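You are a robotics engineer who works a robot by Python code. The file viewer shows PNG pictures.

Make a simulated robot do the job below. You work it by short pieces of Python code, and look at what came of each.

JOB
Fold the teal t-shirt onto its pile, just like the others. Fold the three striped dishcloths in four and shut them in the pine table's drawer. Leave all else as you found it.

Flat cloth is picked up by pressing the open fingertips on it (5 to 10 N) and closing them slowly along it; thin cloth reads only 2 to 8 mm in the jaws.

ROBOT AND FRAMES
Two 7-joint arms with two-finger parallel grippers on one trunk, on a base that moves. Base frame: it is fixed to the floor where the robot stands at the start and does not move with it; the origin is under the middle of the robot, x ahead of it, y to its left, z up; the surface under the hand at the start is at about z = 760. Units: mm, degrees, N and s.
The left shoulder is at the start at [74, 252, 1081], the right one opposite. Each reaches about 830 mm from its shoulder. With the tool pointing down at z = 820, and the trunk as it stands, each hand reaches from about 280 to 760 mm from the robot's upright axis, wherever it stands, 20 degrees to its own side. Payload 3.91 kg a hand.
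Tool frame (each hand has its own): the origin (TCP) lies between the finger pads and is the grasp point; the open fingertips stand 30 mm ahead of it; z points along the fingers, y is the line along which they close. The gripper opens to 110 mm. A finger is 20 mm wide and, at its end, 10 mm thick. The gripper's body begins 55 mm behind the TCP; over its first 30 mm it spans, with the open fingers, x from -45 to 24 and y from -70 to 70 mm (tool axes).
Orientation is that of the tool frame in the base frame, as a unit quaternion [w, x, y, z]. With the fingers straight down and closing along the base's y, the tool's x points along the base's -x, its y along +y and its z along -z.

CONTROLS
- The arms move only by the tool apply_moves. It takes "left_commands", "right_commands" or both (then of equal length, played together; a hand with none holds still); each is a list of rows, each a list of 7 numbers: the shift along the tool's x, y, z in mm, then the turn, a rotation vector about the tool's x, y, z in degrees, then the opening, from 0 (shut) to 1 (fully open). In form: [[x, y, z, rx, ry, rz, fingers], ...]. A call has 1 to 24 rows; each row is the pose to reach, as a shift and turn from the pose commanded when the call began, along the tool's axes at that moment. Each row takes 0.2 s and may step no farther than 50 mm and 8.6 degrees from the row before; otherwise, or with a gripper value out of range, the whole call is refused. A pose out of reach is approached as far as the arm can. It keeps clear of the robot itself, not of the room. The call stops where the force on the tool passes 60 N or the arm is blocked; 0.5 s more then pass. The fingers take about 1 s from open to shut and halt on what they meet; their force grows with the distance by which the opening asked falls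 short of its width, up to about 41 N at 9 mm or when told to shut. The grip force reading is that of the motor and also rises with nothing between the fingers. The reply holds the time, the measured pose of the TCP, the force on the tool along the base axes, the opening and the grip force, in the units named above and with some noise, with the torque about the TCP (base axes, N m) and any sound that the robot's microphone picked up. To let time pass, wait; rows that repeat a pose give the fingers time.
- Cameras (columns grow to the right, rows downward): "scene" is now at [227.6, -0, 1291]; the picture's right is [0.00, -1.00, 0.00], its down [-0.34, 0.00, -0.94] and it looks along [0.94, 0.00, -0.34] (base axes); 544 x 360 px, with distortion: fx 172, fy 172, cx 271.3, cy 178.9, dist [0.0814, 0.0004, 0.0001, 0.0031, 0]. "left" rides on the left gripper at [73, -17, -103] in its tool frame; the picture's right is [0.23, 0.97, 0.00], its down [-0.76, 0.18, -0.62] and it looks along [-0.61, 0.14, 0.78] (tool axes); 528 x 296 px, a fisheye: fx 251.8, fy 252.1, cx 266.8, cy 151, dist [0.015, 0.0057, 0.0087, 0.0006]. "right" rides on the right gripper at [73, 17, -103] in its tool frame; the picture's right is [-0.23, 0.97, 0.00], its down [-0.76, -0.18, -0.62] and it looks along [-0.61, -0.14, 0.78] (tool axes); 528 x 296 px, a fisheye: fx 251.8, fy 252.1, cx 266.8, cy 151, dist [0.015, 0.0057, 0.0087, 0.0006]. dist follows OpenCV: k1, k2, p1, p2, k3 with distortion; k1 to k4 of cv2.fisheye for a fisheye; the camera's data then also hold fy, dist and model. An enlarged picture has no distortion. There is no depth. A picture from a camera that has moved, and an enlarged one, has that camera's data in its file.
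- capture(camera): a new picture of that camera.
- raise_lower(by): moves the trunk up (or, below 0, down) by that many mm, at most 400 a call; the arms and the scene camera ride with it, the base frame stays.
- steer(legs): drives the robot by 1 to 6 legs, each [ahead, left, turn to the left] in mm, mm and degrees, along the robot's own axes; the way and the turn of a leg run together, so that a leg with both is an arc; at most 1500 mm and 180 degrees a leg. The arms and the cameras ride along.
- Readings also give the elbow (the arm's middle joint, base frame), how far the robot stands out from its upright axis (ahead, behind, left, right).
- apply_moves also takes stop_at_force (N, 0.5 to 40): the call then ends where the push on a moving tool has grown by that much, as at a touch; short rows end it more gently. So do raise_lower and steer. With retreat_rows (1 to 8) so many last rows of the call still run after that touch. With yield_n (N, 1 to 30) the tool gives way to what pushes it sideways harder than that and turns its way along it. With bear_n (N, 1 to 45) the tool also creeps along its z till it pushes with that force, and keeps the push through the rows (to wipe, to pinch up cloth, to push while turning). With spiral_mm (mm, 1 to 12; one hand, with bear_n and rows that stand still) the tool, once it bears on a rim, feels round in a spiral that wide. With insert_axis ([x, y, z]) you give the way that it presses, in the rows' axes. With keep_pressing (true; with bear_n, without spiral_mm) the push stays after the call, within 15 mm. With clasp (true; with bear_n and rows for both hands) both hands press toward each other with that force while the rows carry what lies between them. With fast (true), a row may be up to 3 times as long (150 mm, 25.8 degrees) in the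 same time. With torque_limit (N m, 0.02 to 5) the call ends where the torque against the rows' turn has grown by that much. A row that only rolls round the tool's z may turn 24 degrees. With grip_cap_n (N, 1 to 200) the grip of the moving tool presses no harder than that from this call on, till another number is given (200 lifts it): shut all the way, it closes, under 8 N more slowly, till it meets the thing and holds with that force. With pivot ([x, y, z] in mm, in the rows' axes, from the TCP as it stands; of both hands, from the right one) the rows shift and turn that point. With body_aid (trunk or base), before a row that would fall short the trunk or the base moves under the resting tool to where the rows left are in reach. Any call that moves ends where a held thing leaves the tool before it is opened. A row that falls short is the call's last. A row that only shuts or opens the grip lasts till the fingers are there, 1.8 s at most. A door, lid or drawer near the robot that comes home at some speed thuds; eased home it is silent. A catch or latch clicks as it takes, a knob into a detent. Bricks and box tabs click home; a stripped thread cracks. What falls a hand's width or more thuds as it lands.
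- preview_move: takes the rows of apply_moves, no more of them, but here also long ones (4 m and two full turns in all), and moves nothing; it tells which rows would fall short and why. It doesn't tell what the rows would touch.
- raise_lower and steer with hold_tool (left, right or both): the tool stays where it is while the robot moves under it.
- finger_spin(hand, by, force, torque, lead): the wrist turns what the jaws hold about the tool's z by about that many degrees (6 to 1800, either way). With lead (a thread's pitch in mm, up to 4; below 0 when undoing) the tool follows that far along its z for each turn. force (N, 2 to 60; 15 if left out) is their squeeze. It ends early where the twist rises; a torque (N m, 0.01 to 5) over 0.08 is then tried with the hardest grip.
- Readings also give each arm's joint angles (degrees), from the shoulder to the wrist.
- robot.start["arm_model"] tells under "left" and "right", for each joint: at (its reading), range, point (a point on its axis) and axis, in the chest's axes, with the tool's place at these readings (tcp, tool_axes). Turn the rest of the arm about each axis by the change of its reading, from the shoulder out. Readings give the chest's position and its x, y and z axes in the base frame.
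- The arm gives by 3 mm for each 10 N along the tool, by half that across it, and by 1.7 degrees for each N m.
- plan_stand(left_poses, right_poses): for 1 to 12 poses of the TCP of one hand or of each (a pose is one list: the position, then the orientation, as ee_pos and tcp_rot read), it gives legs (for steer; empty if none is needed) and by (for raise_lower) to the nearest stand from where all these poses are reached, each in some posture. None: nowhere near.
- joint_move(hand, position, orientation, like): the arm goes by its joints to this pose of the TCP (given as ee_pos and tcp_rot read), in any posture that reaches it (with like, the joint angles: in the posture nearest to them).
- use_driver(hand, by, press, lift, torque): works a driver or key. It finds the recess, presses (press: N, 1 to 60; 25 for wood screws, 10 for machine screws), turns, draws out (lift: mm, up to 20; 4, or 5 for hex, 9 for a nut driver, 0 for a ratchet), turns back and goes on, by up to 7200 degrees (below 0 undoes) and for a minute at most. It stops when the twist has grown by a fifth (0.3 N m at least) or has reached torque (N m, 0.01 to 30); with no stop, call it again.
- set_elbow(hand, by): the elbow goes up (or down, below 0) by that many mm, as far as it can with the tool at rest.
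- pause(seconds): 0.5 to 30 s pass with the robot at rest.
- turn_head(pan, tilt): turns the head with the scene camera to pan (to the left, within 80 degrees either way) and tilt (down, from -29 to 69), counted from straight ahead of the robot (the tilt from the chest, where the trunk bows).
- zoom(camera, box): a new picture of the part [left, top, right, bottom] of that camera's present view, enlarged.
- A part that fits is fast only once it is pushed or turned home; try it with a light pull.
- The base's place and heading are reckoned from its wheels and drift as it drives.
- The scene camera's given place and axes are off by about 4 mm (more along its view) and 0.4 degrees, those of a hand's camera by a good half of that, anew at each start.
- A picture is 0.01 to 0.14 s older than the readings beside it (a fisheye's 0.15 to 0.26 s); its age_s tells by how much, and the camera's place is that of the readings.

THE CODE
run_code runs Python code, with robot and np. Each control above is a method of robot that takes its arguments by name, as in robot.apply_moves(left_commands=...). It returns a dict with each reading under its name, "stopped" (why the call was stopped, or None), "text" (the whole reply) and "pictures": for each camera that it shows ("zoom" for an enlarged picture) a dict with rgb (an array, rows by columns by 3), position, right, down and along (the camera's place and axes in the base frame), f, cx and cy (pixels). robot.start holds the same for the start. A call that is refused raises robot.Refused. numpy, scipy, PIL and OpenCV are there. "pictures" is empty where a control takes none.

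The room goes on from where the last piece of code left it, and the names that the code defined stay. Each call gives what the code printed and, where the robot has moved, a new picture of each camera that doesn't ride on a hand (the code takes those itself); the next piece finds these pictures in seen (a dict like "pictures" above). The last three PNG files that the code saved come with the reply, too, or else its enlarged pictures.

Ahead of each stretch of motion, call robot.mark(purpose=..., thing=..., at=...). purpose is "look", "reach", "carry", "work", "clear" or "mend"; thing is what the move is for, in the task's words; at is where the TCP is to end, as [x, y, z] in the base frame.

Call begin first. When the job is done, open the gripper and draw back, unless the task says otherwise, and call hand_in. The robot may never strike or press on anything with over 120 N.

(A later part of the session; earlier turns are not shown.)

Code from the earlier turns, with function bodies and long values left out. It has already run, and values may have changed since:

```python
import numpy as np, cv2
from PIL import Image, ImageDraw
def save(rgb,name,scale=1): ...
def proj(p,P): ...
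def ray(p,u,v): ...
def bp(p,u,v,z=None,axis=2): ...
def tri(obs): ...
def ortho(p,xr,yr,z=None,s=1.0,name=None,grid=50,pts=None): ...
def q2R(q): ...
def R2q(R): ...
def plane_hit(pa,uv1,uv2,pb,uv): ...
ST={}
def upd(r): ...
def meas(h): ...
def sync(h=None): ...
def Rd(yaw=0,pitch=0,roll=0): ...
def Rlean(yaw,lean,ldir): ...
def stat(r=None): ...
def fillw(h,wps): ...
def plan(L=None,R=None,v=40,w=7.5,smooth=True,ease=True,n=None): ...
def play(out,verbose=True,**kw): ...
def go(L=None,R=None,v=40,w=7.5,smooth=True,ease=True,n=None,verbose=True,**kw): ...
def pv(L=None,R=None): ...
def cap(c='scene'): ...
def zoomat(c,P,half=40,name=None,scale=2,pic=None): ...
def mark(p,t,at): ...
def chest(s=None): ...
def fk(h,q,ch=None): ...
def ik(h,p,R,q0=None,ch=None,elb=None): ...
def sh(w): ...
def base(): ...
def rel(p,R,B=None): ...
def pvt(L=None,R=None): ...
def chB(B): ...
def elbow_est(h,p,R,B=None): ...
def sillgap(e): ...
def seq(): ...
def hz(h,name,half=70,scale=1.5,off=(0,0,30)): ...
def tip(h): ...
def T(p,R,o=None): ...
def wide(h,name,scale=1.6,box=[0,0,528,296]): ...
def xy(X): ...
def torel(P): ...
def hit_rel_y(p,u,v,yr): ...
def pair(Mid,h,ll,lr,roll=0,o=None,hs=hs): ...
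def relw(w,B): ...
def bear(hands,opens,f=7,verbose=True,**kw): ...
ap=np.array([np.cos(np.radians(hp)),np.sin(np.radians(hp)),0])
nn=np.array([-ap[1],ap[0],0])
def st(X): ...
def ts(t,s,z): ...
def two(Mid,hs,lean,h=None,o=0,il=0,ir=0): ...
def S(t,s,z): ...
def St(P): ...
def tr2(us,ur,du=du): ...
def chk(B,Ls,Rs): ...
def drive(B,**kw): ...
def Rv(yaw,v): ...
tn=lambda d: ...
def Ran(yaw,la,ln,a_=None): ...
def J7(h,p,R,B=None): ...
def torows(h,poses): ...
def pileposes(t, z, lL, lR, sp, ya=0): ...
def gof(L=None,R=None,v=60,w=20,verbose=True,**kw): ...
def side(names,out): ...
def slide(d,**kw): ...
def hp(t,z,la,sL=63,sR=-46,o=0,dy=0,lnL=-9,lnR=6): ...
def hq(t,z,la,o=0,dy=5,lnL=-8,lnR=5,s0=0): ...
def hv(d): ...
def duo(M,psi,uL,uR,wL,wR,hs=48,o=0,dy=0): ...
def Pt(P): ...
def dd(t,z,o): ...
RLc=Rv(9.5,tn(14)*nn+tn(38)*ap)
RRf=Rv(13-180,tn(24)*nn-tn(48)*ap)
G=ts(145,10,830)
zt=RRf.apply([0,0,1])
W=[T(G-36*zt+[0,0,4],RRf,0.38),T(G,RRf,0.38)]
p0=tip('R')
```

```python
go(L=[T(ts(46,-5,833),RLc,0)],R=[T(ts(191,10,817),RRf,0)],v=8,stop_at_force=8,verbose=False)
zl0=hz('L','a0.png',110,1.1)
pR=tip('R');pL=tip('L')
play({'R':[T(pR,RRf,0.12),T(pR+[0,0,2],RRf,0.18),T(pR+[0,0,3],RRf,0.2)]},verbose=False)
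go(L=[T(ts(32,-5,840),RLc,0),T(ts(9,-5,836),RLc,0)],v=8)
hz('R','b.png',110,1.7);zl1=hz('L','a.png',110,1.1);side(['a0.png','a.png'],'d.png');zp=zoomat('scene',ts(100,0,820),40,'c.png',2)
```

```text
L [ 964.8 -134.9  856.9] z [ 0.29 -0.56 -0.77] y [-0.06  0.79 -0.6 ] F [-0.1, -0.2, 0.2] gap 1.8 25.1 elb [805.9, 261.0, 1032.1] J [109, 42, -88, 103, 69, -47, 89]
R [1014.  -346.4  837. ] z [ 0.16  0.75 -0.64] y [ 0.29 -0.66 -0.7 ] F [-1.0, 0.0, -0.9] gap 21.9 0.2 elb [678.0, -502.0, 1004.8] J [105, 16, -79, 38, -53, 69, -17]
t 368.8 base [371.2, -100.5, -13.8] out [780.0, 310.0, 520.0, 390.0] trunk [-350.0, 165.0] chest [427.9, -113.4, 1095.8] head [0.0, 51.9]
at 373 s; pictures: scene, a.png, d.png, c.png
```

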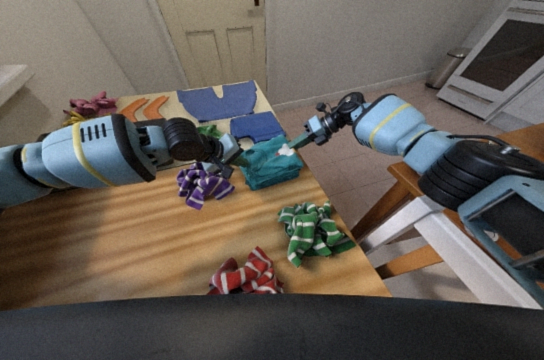

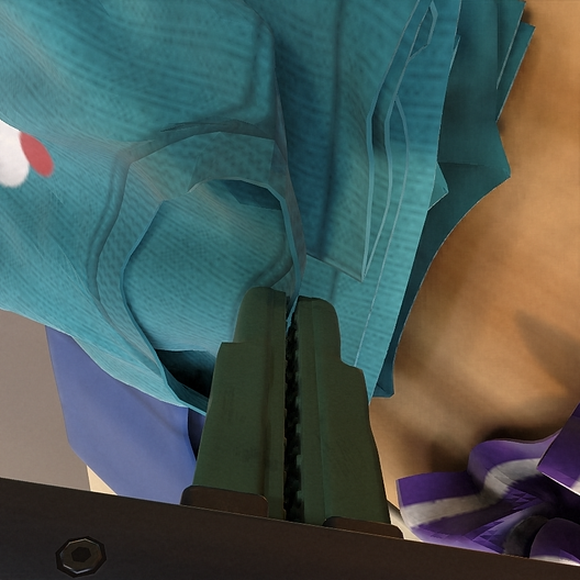

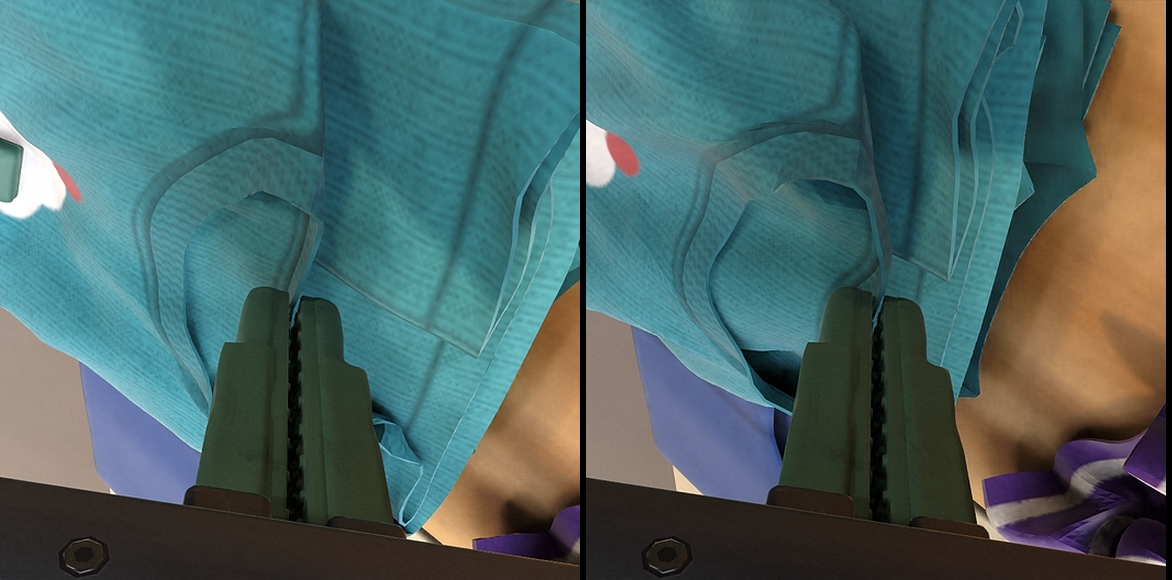

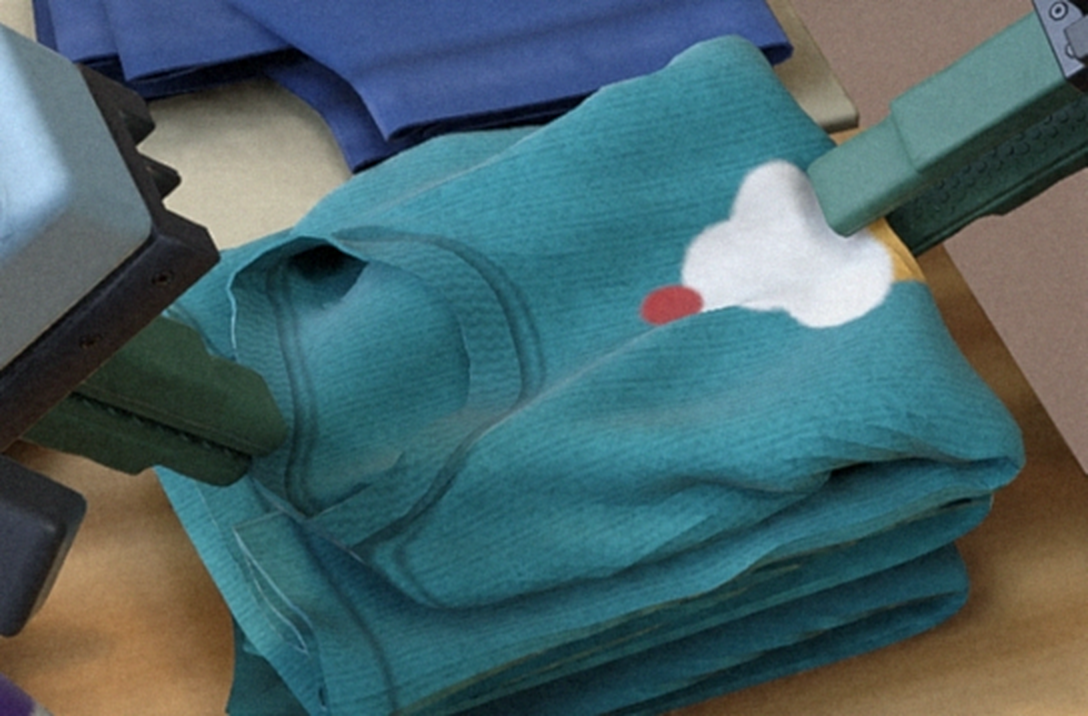

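```python
pR=tip('R');zr_=RRf.apply([0,0,1]);zl_=RLc.apply([0,0,1])
go(L=[T(ts(-3,-5,832),RLc,0)],R=[T(pR-22*zr_+[0,0,-4],RRf,0.3)],v=8,verbose=False)
pL=tip('L')
mark('clear','teal t-shirt',ts(-60,-60,920))
play({'L':[T(pL,RLc,0.08),T(pL-3*zl_,RLc,0.13),T(pL-14*zl_,RLc,0.16),T(pL-32*zl_,RLc,0.18)]},verbose=False)
Lw=[T(ts(-45,-35,900),Rv(9.5,tn(18)*nn+tn(32)*ap),0.25)];Rw=[T(ts(235,-40,925),Rv(-160,tn(22)*nn-tn(22)*ap),0.3)]
t=pvt(L=Lw,R=Rw);print(t)
if 'every' in t: go(L=Lw,R=Rw,v=32)
zp=zoomat('scene',ts(95,0,815),40,'c.png',2)
zr3=zoomat('right',ts(100,0,820),110,'b.png',1.7);zl=zoomat('left',ts(60,0,820),120,'a.png',1.7)
```

```text
every row is in reach
L [925.3 -89.1 922.4] z [ 0.34 -0.46 -0.82] y [-0.06  0.86 -0.51] F [-0.2, 0.5, -0.1] gap 26.7 0.1 elb [790.0, 299.2, 1071.9] J [117, 49, -87, 118, 69, -61, 96]
R [ 968.5 -389.6  948.2] z [ 0.29  0.41 -0.87] y [ 0.38 -0.88 -0.29] F [-0.4, 0.1, -0.6] gap 33.9 0.0 elb [629.9, -589.1, 1106.0] J [125, 34, -92, 76, -72, 64, 5]
t 377.7 base [371.2, -100.5, -13.8] out [720.0, 310.0, 550.0, 480.0] trunk [-350.0, 165.0] chest [427.8, -113.5, 1096.0] head [0.0, 51.9]
at 378 s; pictures: scene, c.png, b.png, a.png
```

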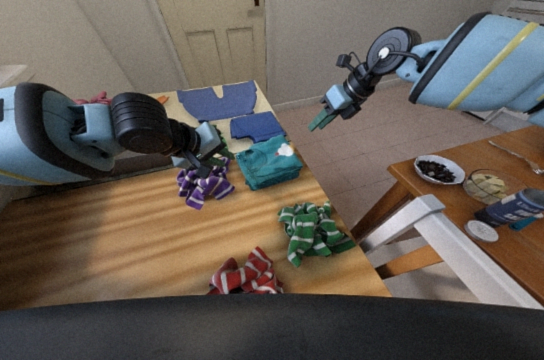

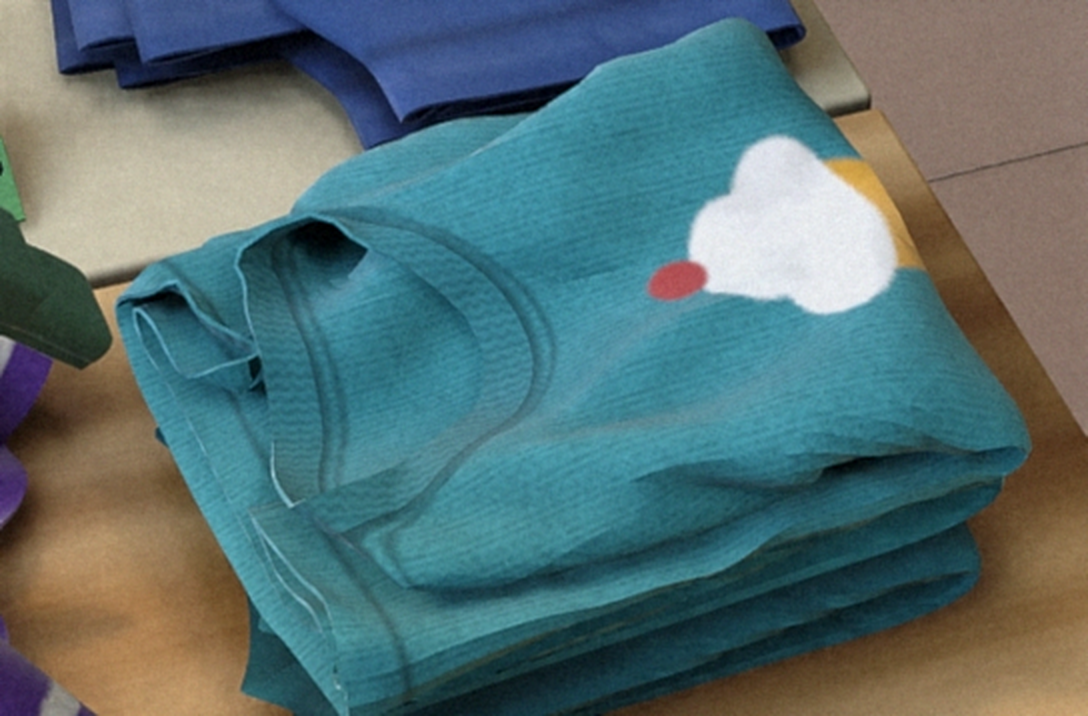

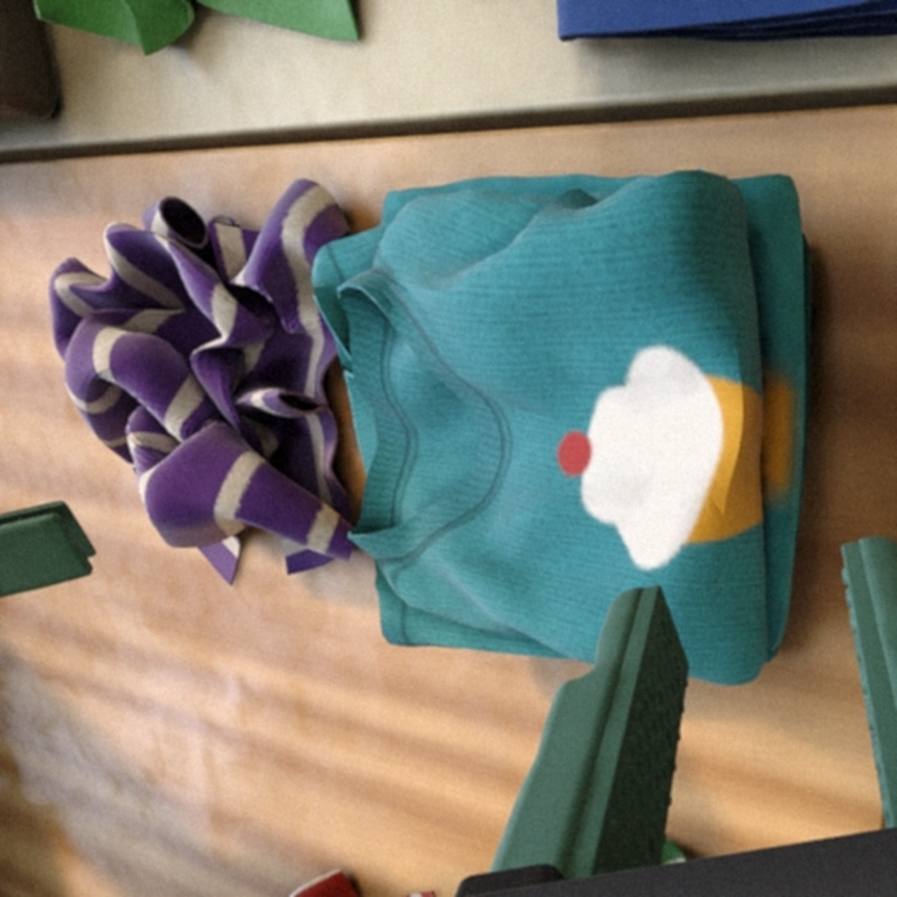

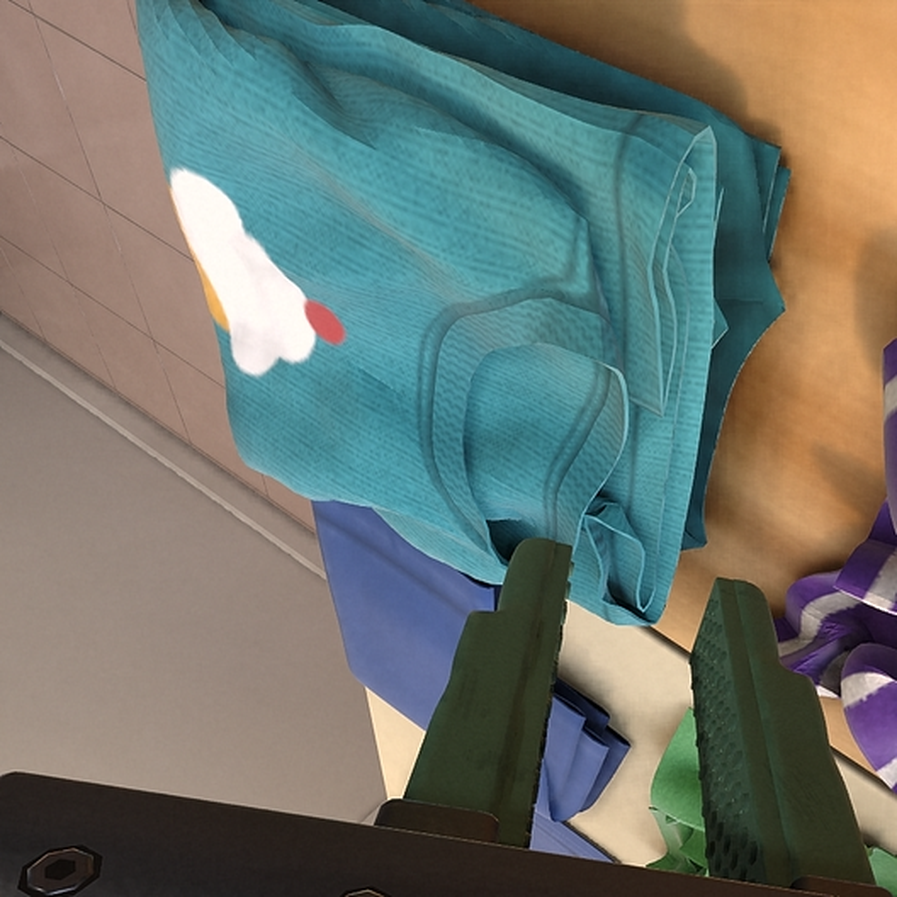

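```python
zg=zoomat('scene',[765,-320,785],62,'a.png',2)
zpu=zoomat('scene',[975,0,785],42,'b.png',2)
wide('L','c.png')
```

```text
at 378 s; pictures: a.png, b.png, c.png
```

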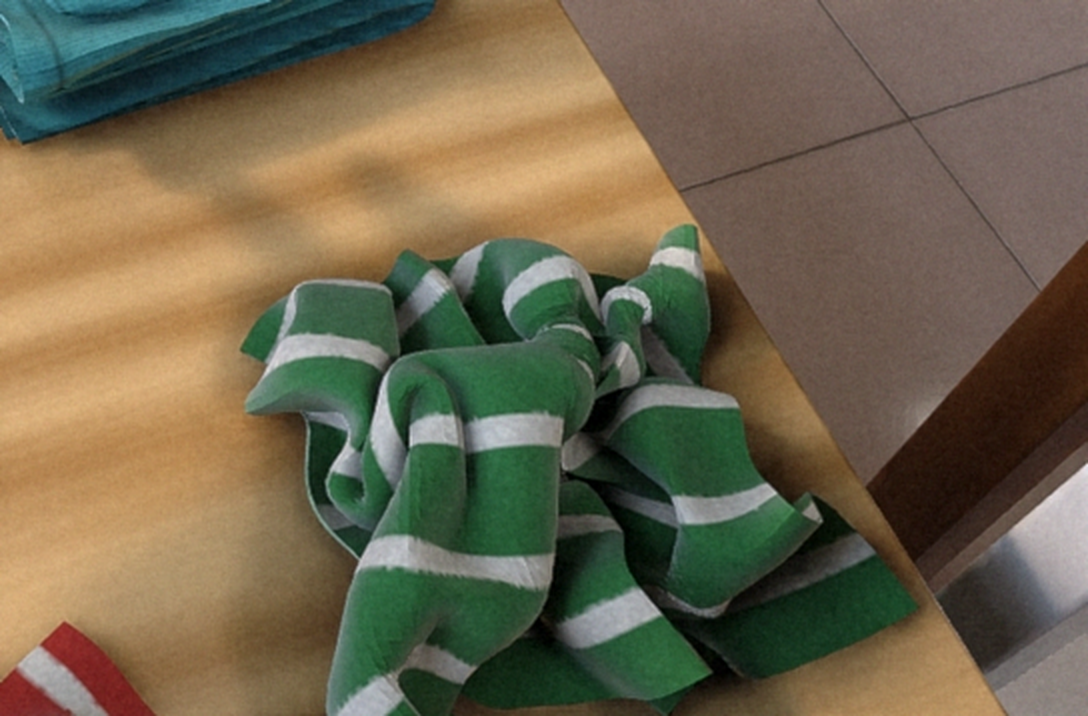

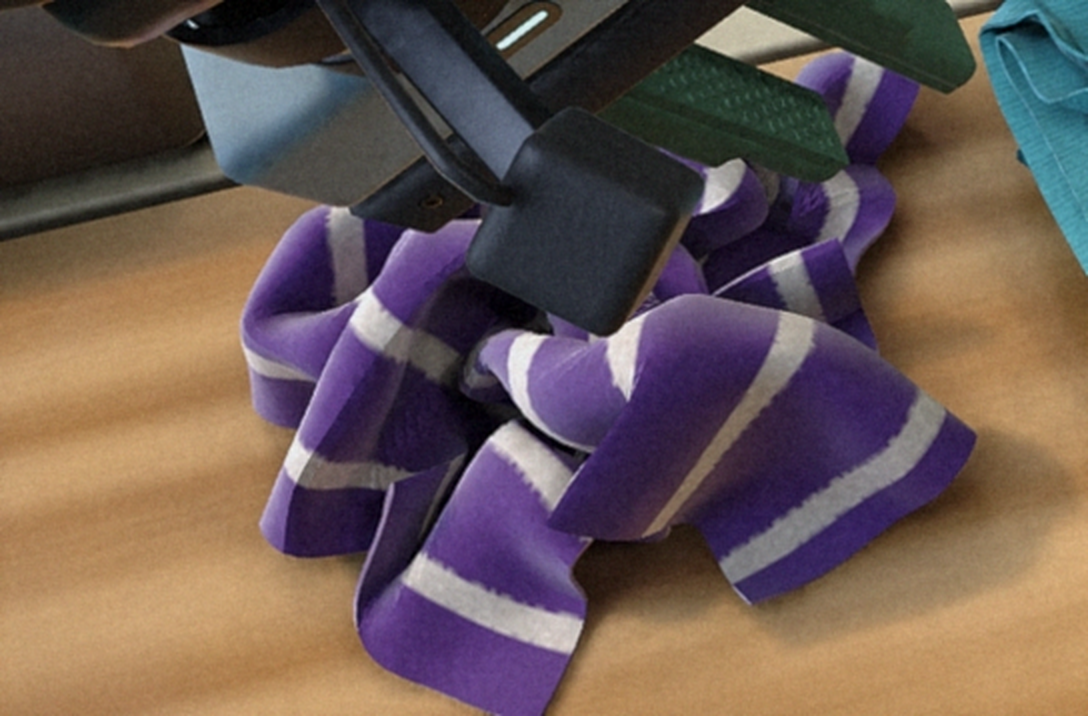

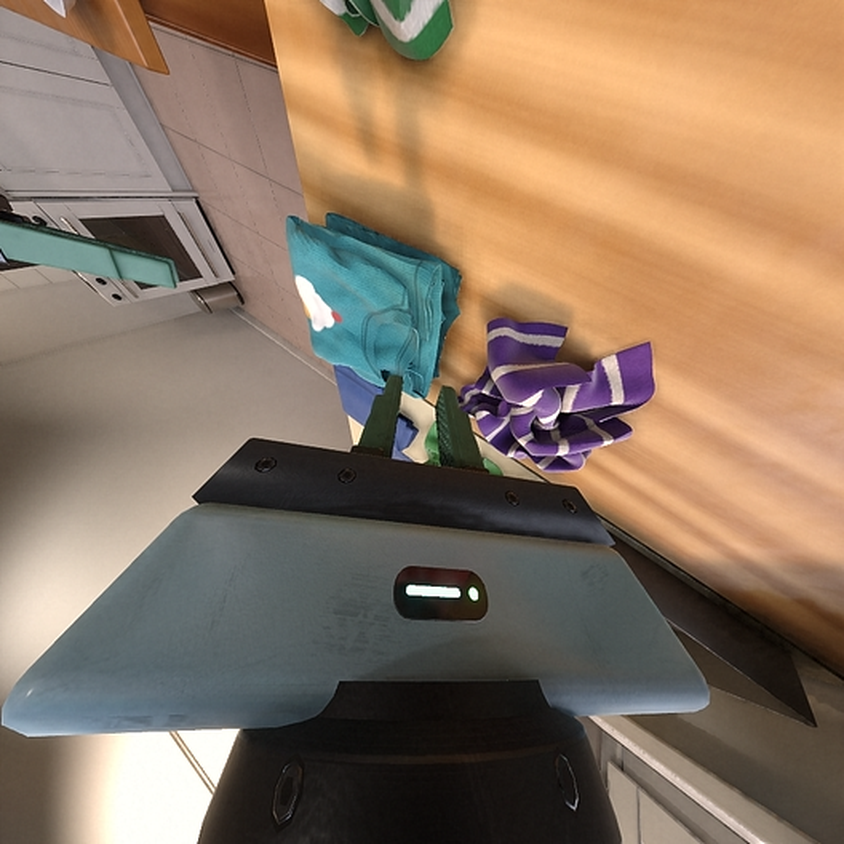

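```python
B=(215,-55,4.7)
wL=T([690,135,925],Rd(-60,5,0),0.3);wR=T([700,-270,925],Rd(-100,5,0),0.3)
chk(B,[wL],[wR])
Lw=[relw(wL,B)];Rw=[relw(wR,B)]
t=pvt(L=Lw,R=Rw);print(t,Lw[0][0],Rw[0][0])
if 'every' in t:
    mark('reach','red dishcloth',wL[0])
    r=go(L=Lw,R=Rw,v=42)
    if not r['bad']:
        drive(B)
        zs=zoomat('scene',[635,-105,780],62,'a.png',2)
        zl=zoomat('left',[635,-105,780],105,'b.png',1.8)
        ortho(zs,(480,780),(-260,40),775,3,'o.png',grid=20)
```

```text
(215, -55, 4.7) L d419 w(481,168) sg155 | R d399 w(471,-236)
every row is in reach [881.47246731 -68.73225354 951.89725685] [ 764.03932405 -456.21430735  951.89725685]
L [880.6 -69.5 951.9] z [ 0.02 -0.08 -1.  ] y [0.98 0.19 0.01] F [0.1, -0.4, -0.3] gap 32.7 0.1 elb [814.0, 248.4, 1122.0] J [128, 39, -89, 109, 96, -88, 4]
R [ 764.3 -455.7  952.1] z [-0.04 -0.08 -1.  ] y [ 0.88 -0.47  0.  ] F [0.3, 0.1, 0.2] gap 33.9 0.1 elb [545.0, -649.0, 1145.9] J [137, 51, -100, 114, -80, 93, -13]
t 380.9 base [371.2, -100.5, -13.8] out [540.0, 310.0, 500.0, 560.0] trunk [-350.0, 165.0] chest [428.1, -113.4, 1095.4] head [0.0, 51.9]
L [688.3 135.9 952.1] z [ 0.04 -0.08 -1.  ] y [0.87 0.5  0.  ] F [-0.6, 0.1, 0.0] gap 32.7 0.0 elb [525.0, 414.9, 1121.1] J [128, 39, -89, 109, 96, -88, 4]
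R [ 700.8 -267.8  952.4] z [-0.02 -0.09 -1.  ] y [ 0.98 -0.17 -0.  ] F [-0.2, 0.0, 0.2] gap 33.9 0.1 elb [554.1, -521.0, 1146.0] J [137, 51, -100, 114, -80, 93, -13]
t 382.6 base [214.8, -55.3, 4.5] out [540.0, 310.0, 500.0, 560.0] trunk [-349.0, 165.0] chest [272.8, -49.5, 1095.4] head [0.0, 51.9]
at 383 s; pictures: scene, a.png, b.png, o.png
```

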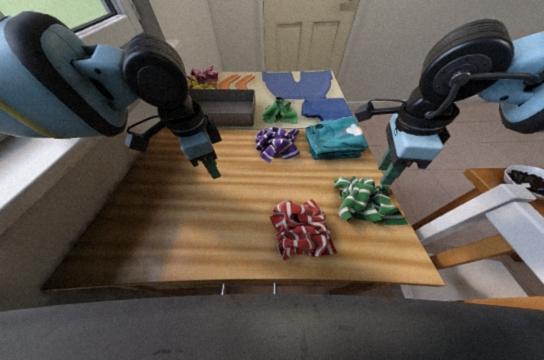

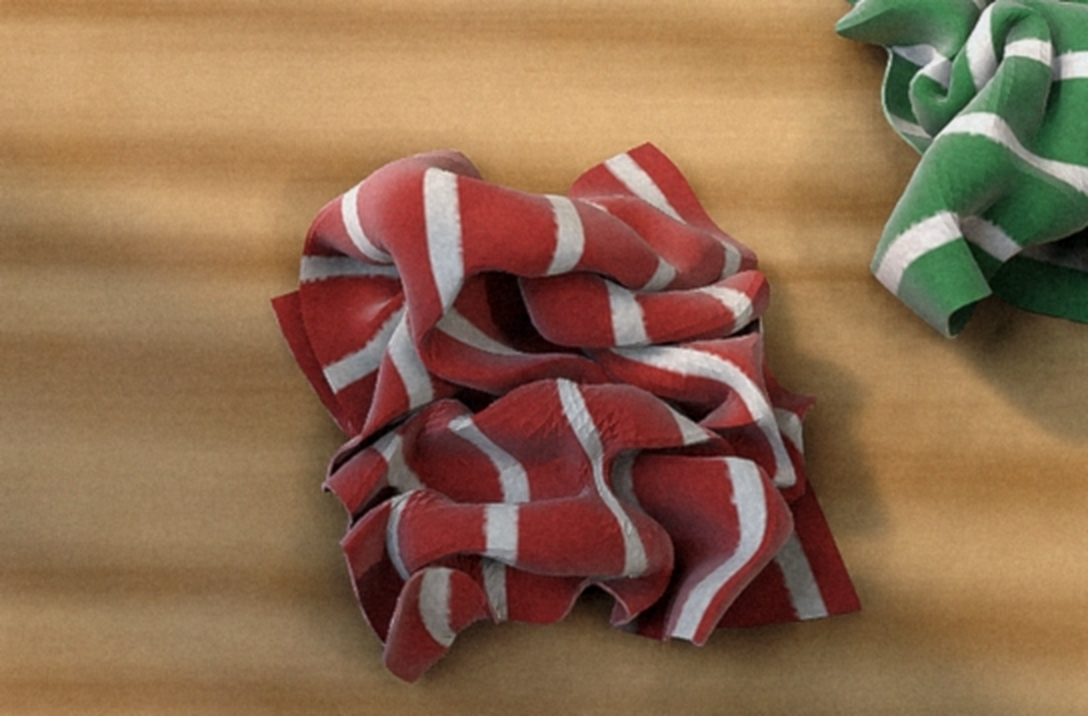

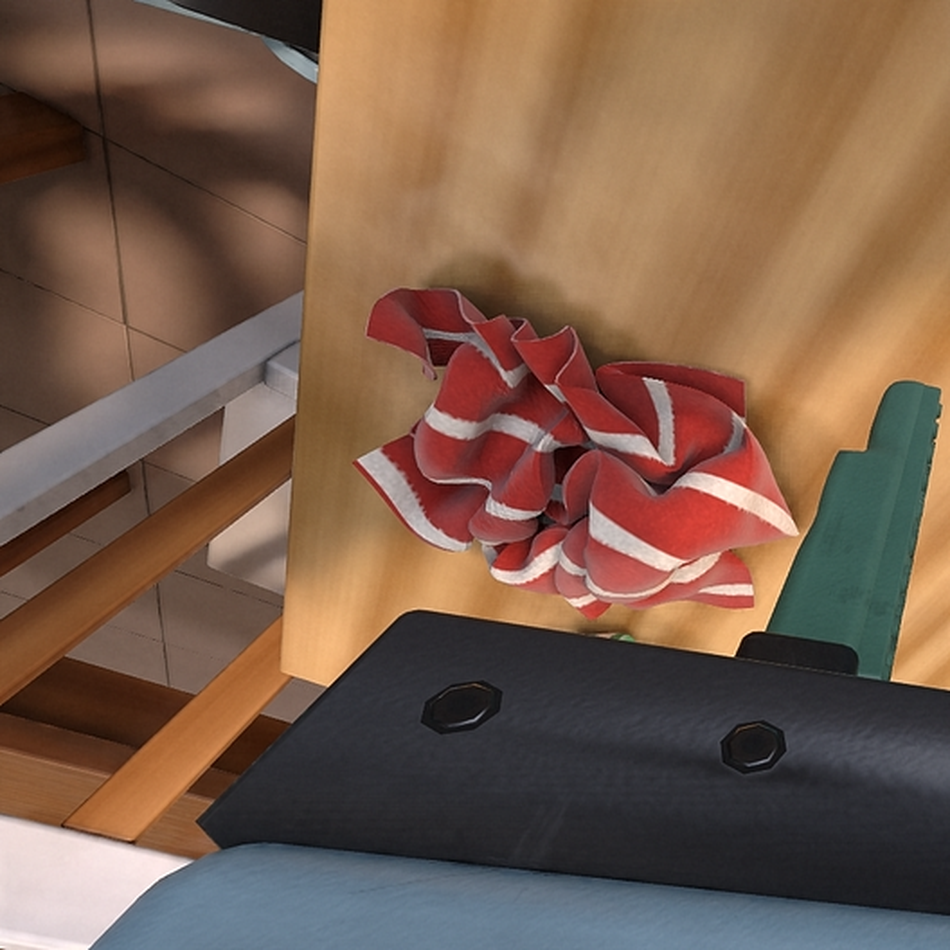

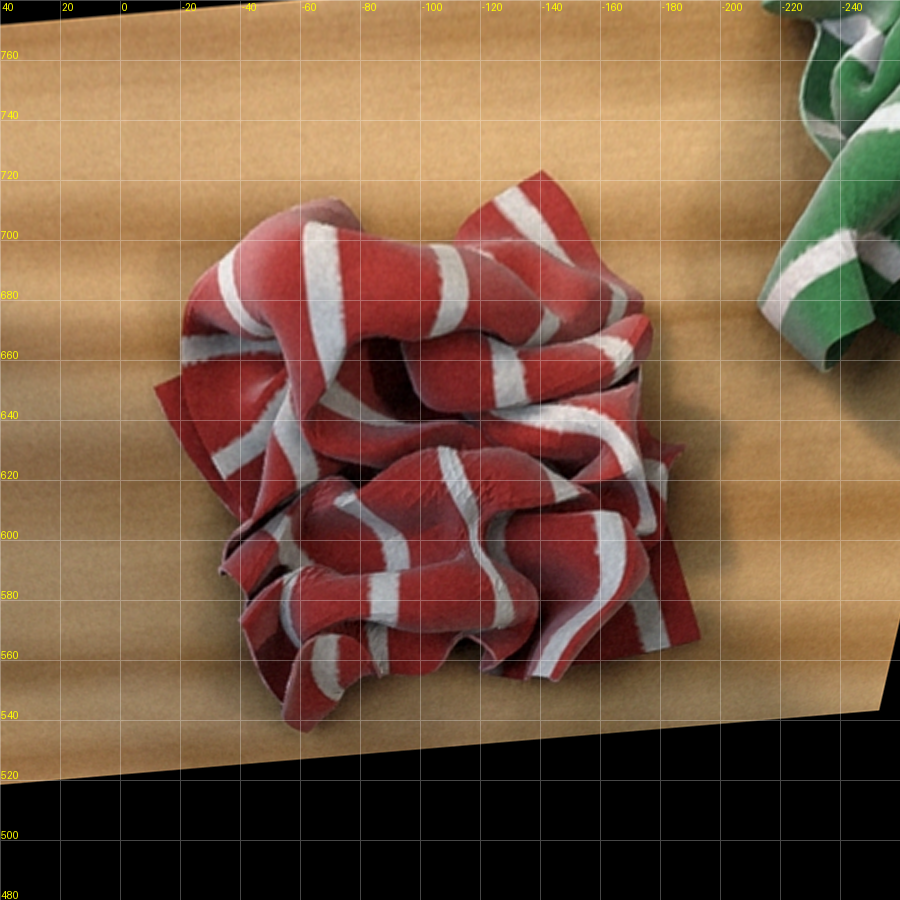

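```python
def quad(cam,Ps,half,out,scale=1.1):
    Z_=[zoomat(cam,P,half) for P in Ps];I=[Image.fromarray(np.asarray(z['rgb']).astype(np.uint8)) for z in Z_]
    I=[i.resize((int(i.width*scale),int(i.height*scale)),Image.BICUBIC) for i in I];w=max(i.width for i in I);h=max(i.height for i in I)
    C=Image.new('RGB',(2*w+4,(h+4)*((len(I)+1)//2)))
    for j,i in enumerate(I): C.paste(i,((j%2)*(w+4),(j//2)*(h+4)))
    C.save(out);return Z_
Zs=quad('scene',[[660,-45,780],[690,-145,780],[570,-65,780],[585,-160,780]],24,'a.png',1.25)
Zl=quad('left',[[660,-35,780],[700,-130,785],[565,-55,780],[570,-140,780]],36,'b.png',1.1)
```

```text
at 383 s; pictures: a.png, b.png
```

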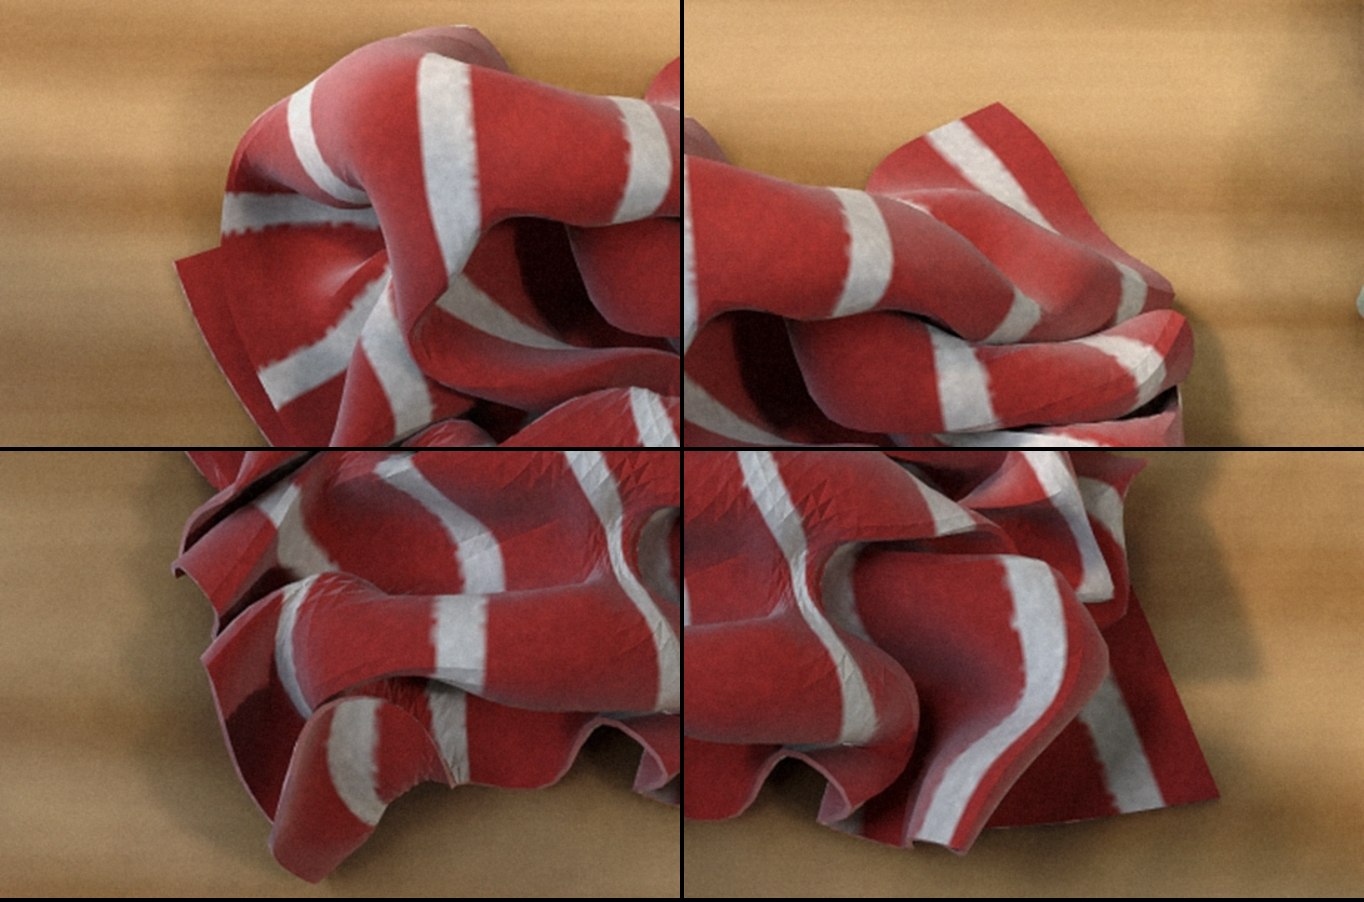

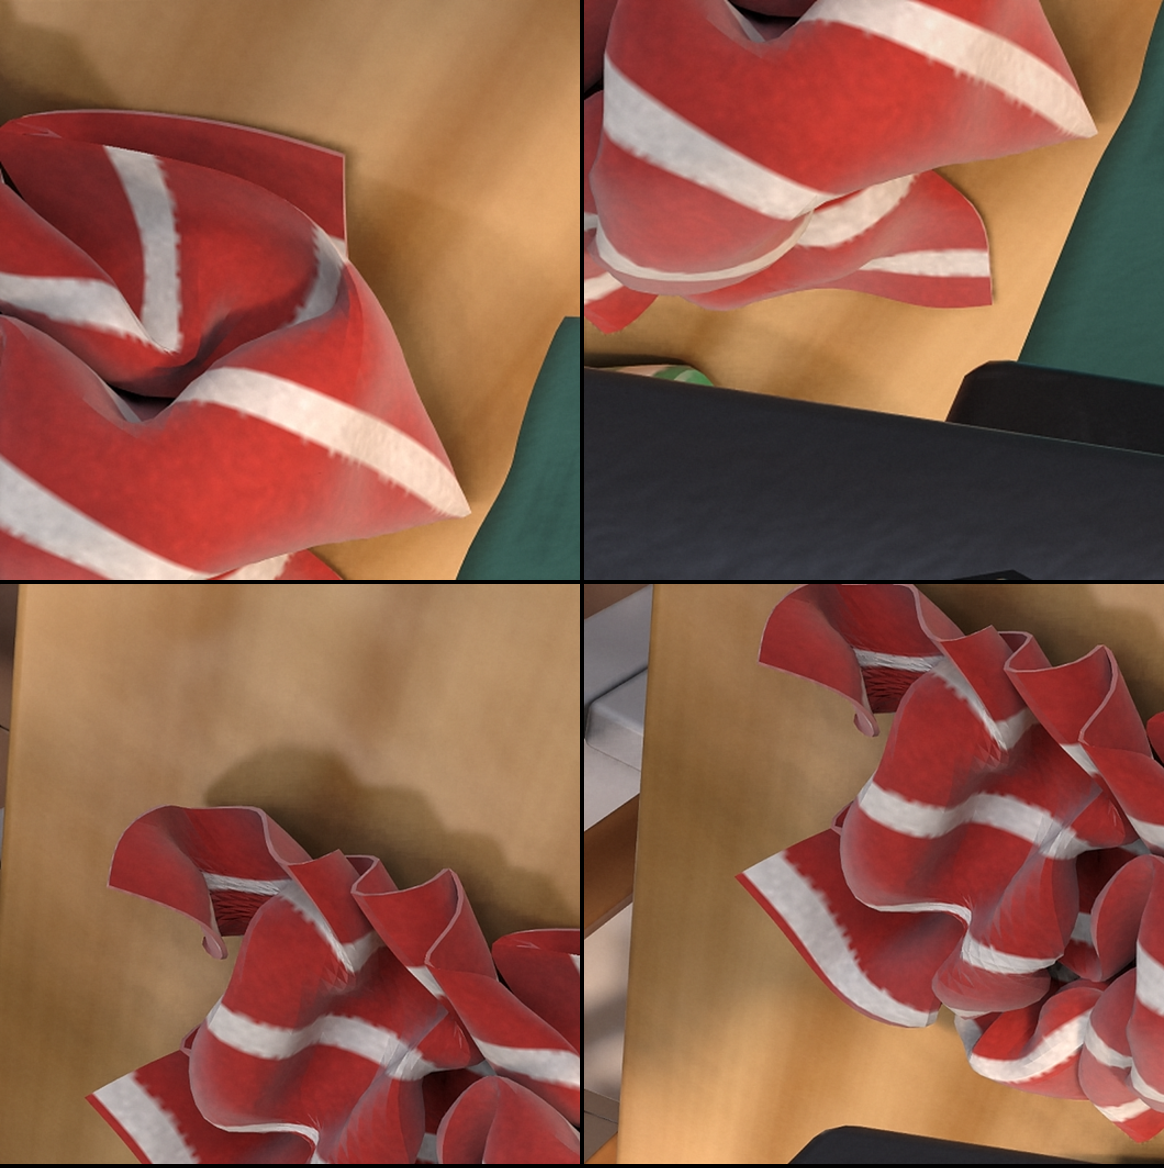

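```python
def qs(u,v,j,sc=1.25,w=680,h=447): return ((u-(j%2)*(w+4))/sc,(v-(j//2)*(h+4))/sc)
def ql(u,v,j,sc=1.1,w=580,h=580): return ((u-(j%2)*(w+4))/sc,(v-(j//2)*(h+4))/sc)
for nm,(us,js),(ul,jl) in [('C4 tip',((318,882),2),((108,886),2)),('C4 edge top',((272,853),2),((155,807),2)),('C4 side',((380,822),2),((208,935),2)),('E_b pt',((203,660),2),((340,850),2)),('E_b pt2',((175,572),2),((452,870),2)),('C2',((175,262),0),((344,155),0)),('C3',((998,102),1),((992,304),1)),("C1'",((965,853),3),((737,876),3))]:
    X,e=tri([(Zs[js],*qs(*us,js)),(Zl[jl],*ql(*ul,jl))]);print(nm,X.round(1),e)
print('C1',bp(Zs[3],*qs(1219,798,3),764),bp(Zs[3],*qs(1000,827,3),764),bp(Zs[3],*qs(1135,600,3),764))
print('overhang',bp(Zs[3],*qs(1108,665,3),790),bp(Zs[3],*qs(1075,715,3),790))
```

```text
C4 tip [531.1 -62.5 803.1] [2.2, 2.2]
C4 edge top [533.4 -51.9 789. ] [3.6, 3.6]
C4 side [545.7 -74.1 789.7] [3.1, 3.1]
E_b pt [566.4 -38.  784.3] [3.8, 3.8]
E_b pt2 [585.8 -32.  775.1] [3.3, 3.3]
C2 [650.9  -9.9 768.4] [3.0, 3.0]
C3 [ 725.7 -141.9  769.5] [0.8, 0.8]
C1' [ 542.9 -138.   804.1] [2.4, 2.4]
C1 [ 570.01939319 -197.22846762  764.        ] [ 561.2698656  -155.52109016  764.        ] [ 606.75612462 -186.06659025  764.        ]
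overhang [ 584.278311   -171.56170295  790.        ] [ 574.64248246 -164.50624313  790.        ]
at 383 s; pictures: none, as the robot has not moved
```

```python
RL1=Rlean(-60,16,15);RR1=Rlean(-78,10,102)
GL=np.array([537,-62,790.])
preL=T(GL-48*RL1.apply([0,0,1]),RL1,0.28);preR=T([566,-232,835],RR1,0.2)
t=pvt(L=[preL,T(GL,RL1)],R=[preR,preR]);print(t);b0,h0=base();chk((b0[0],b0[1],h0),[preL,T(GL,RL1)],[preR])
for h,w in (('L',T(GL,RL1)),('R',T([566,-183,768],RR1))): q,ep,ea,el=ik(h,w[0],w[1]);print(q.round(),el.round(),sillgap(el))
```

```text
every row is in reach
(np.float64(214.8), np.float64(-55.3), 4.5) L d348 w(249,-45) sg267 | L d361 w(262,-43) sg250 | R d267 w(341,-241)
[ 113.    1. -102.  122.   66.  -96.   58.] [ 599.  205. 1035.] 248.01614419029625
[ 116.   51. -108.  137. -106.   68.  -10.] [ 561. -519. 1055.] 961.9563757191822
at 383 s; pictures: scene
```

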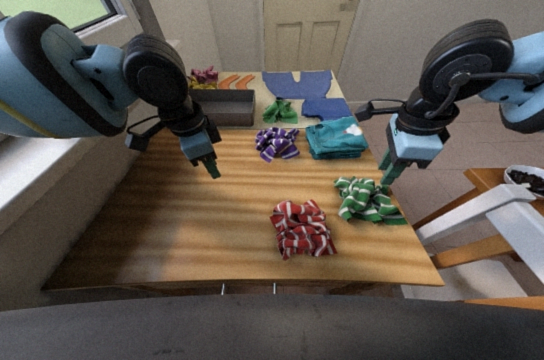

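```python
RL1=Rlean(-60,10,15)
preL=T(GL-48*RL1.apply([0,0,1]),RL1,0.28)
mark('reach','red dishcloth corners',T(GL,RL1)[0])
go(L=[T([600,20,890],Rlean(-60,8,0),0.28),preL],R=[T([620,-250,885],Rlean(-88,8,60),0.25),preR],v=40)
zl=zoomat('left',GL,60,'a.png',1.7);zr=zoomat('right',[572,-185,768],75,'b.png',1.7)
zs=zoomat('scene',[555,-120,785],45,'c.png',2)
```

```text
L [524.6 -65.6 863.7] z [ 0.16  0.05 -0.99] y [0.85 0.5  0.17] F [-0.1, 0.3, 0.0] gap 32.7 0.0 elb [602.0, 210.9, 1096.0] J [122, 1, -98, 122, 79, -88, 57]
R [ 567.3 -236.1  860.8] z [-0.04  0.17 -0.99] y [ 0.98  0.21 -0.  ] F [-0.4, -0.1, -0.3] gap 23.1 0.0 elb [511.0, -567.1, 1094.1] J [124, 63, -104, 141, -93, 72, -19]
t 384.9 base [214.4, -55.2, 4.5] out [470.0, 310.0, 310.0, 600.0] trunk [-349.0, 165.0] chest [272.4, -49.5, 1099.1] head [0.0, 51.9]
at 385 s; pictures: scene, a.png, b.png, c.png
```

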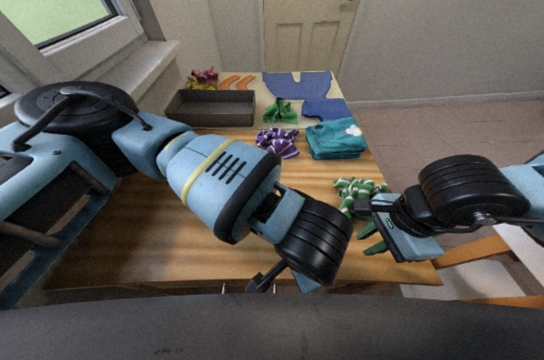

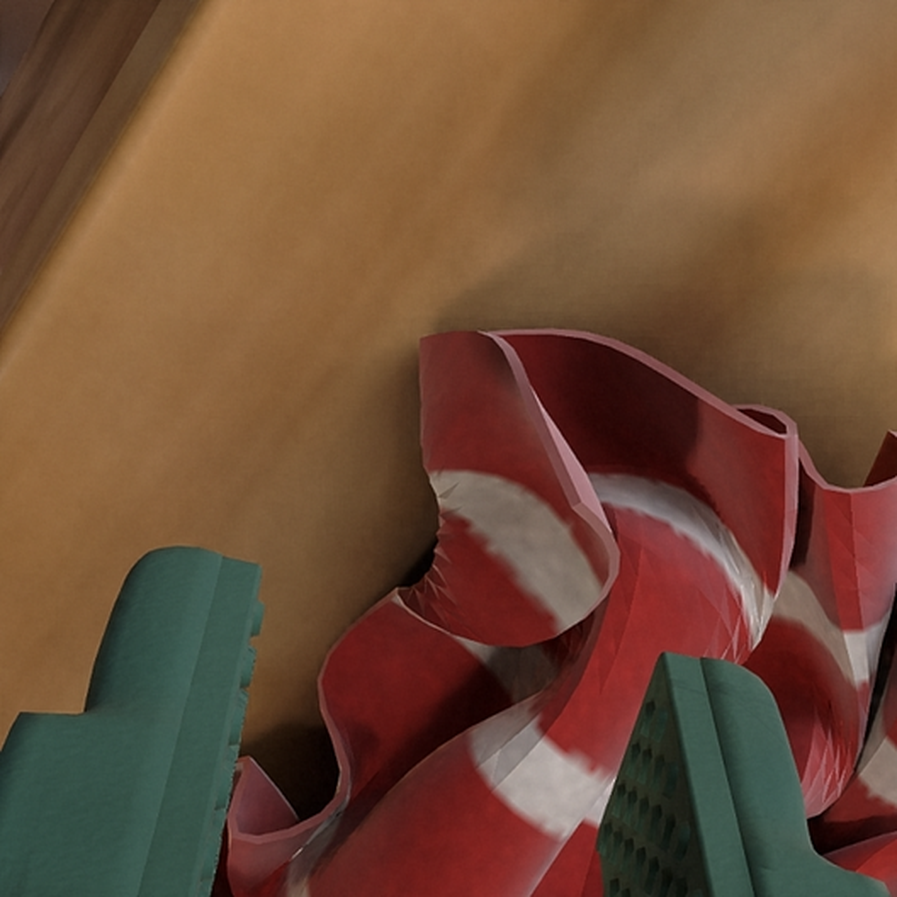

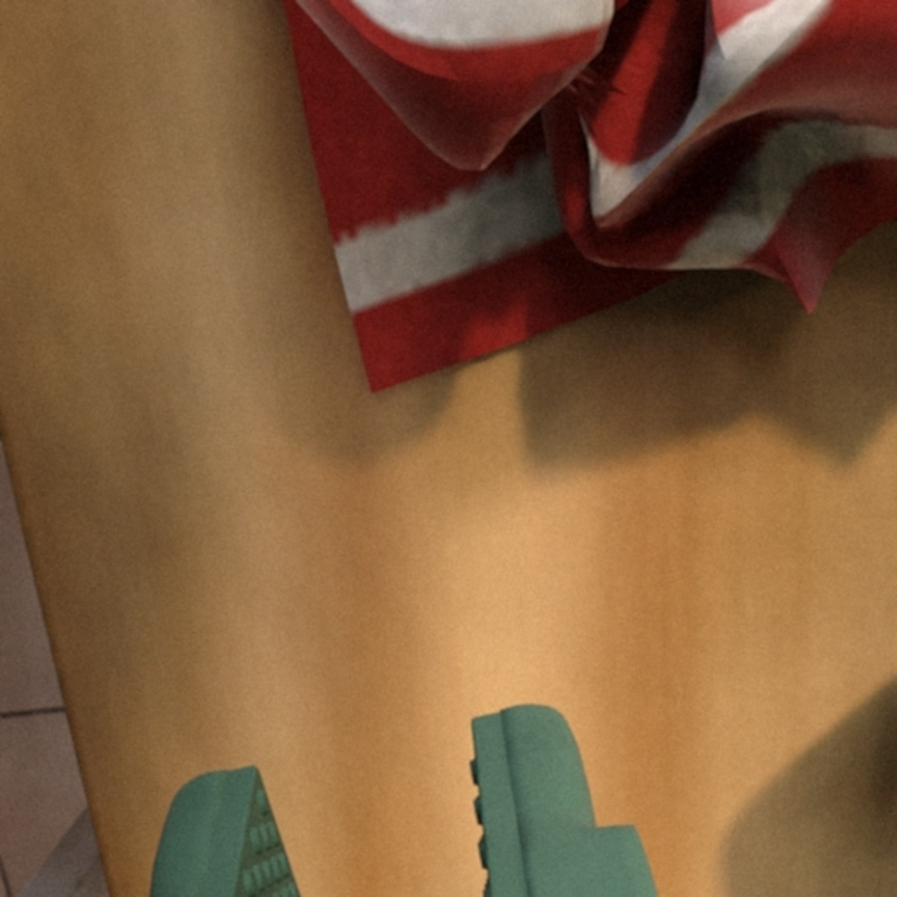

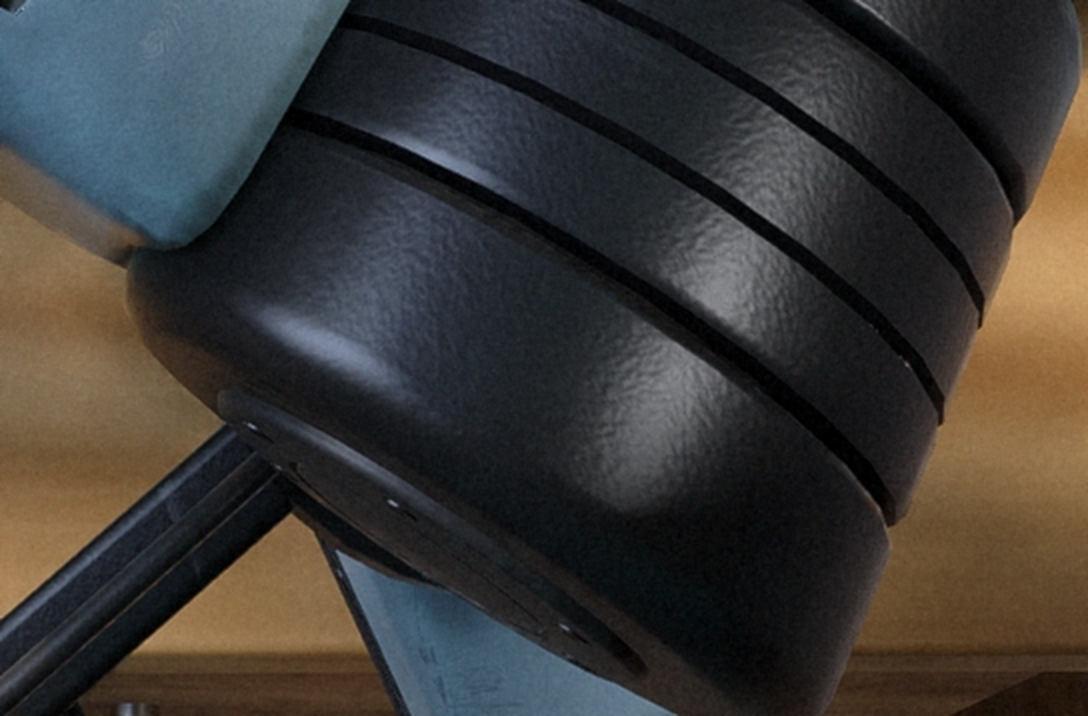

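```python
k=1.7
cands={'A':(421,338),'B':(490,333),'C':(612,540),'D':(400,595),'E':(790,430),'stripe/edge':(590,612)}
sc={'tip':(318,882),'b':(272,853),'c':(310,715),'d':(452,785),'e':(203,660),'se':(350,699)}
l1={'t':(108,886),'u':(155,807),'v':(208,935),'w':(262,808),'x':(340,850),'y':(215,958)}
for a_,u in cands.items():
    for b_,v in sc.items():
        X,e=tri([(zl,u[0]/k,u[1]/k),(Zs[2],*qs(*v,2))])
        if e[0]<2.5 and 755<X[2]<840: print(a_,b_,X.round(1),e,(np.array(proj(Zl[2],X))*1.1+[0,584]).round())
    for b_,v in l1.items():
        X,e=tri([(zl,u[0]/k,u[1]/k),(Zl[2],*ql(*v,2))])
        if e[0]<2.0 and 755<X[2]<840: print('   ',a_,b_,X.round(1),e,(np.array(proj(Zs[2],X))*1.25+[0,451]).round())
print(zl['position'],Zl[2]['position'],Zs[2]['position'])
print('C1',bp(zr,372/k,392/k,763),bp(zr,300/k,100/k,763),bp(zr,670/k,283/k,763))
```

```text
A u [527.5 -54.6 782. ] [1.3, 1.3] [271. 919.]
    A w [537.6 -60.2 756.4] [1.3, 1.3] [297. 896.]
    B u [530.1 -48.  788.8] [1.3, 1.3] [236. 890.]
    B w [540.3 -52.6 764.9] [1.4, 1.4] [259. 864.]
C c [565.3 -59.5 774. ] [1.1, 1.1] [340. 903.]
    C t [539.3 -47.8 818.8] [0.4, 0.4] [244. 785.]
D tip [521.7 -60.2 831.8] [0.8, 0.8] [-49. 904.]
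    D v [545.9 -78.8 785.5] [1.8, 1.8] [414. 814.]
    E x [564.3 -33.  786.8] [0.0, 0.0] [163. 683.]
stripe/edge c [556.8 -59.9 798.7] [0.9, 0.9] [243. 931.]
stripe/edge se [566.8 -66.5 780.5] [1.0, 1.0] [324. 938.]
    stripe/edge v [552.8 -59.3 805.1] [0.6, 0.6] [312. 731.]
[456.8 -15.1 959.4] [ 633.   199.  1048.7] [ 424.   -36.7 1247. ]
C1 [ 561.76145713 -190.28605727  763.        ] [ 552.74233986 -154.63568822  763.        ] [ 604.46552945 -176.76449138  763.        ]
at 385 s; pictures: none, as the robot has not moved
```

```python
RL1=Rlean(-44,4,46);GL=np.array([541,-54,803.])
go(L=[T([538,-56,828],Rlean(-48,5,40),0.28),T(GL,RL1,0.28)],v=16)
hz('L','a.png',60,1.7)
```

```text
L [539.6 -55.3 829.3] z [ 0.05  0.05 -1.  ] y [0.69 0.72 0.07] F [-0.3, 0.0, 0.2] gap 32.7 0.0 elb [601.1, 230.9, 1066.1] J [118, 5, -100, 118, 81, -85, 65]
R [ 566.9 -236.4  861.4] z [-0.04  0.17 -0.99] y [ 0.98  0.21 -0.  ] F [-0.1, -0.5, -0.2] gap 23.1 0.1 elb [511.0, -567.1, 1091.9] J [125, 63, -103, 141, -93, 73, -19]
t 386.2 base [214.4, -55.2, 4.5] out [470.0, 310.0, 320.0, 600.0] trunk [-349.0, 165.0] chest [273.0, -49.6, 1095.8] head [0.0, 51.9]
at 386 s; pictures: scene, a.png
```

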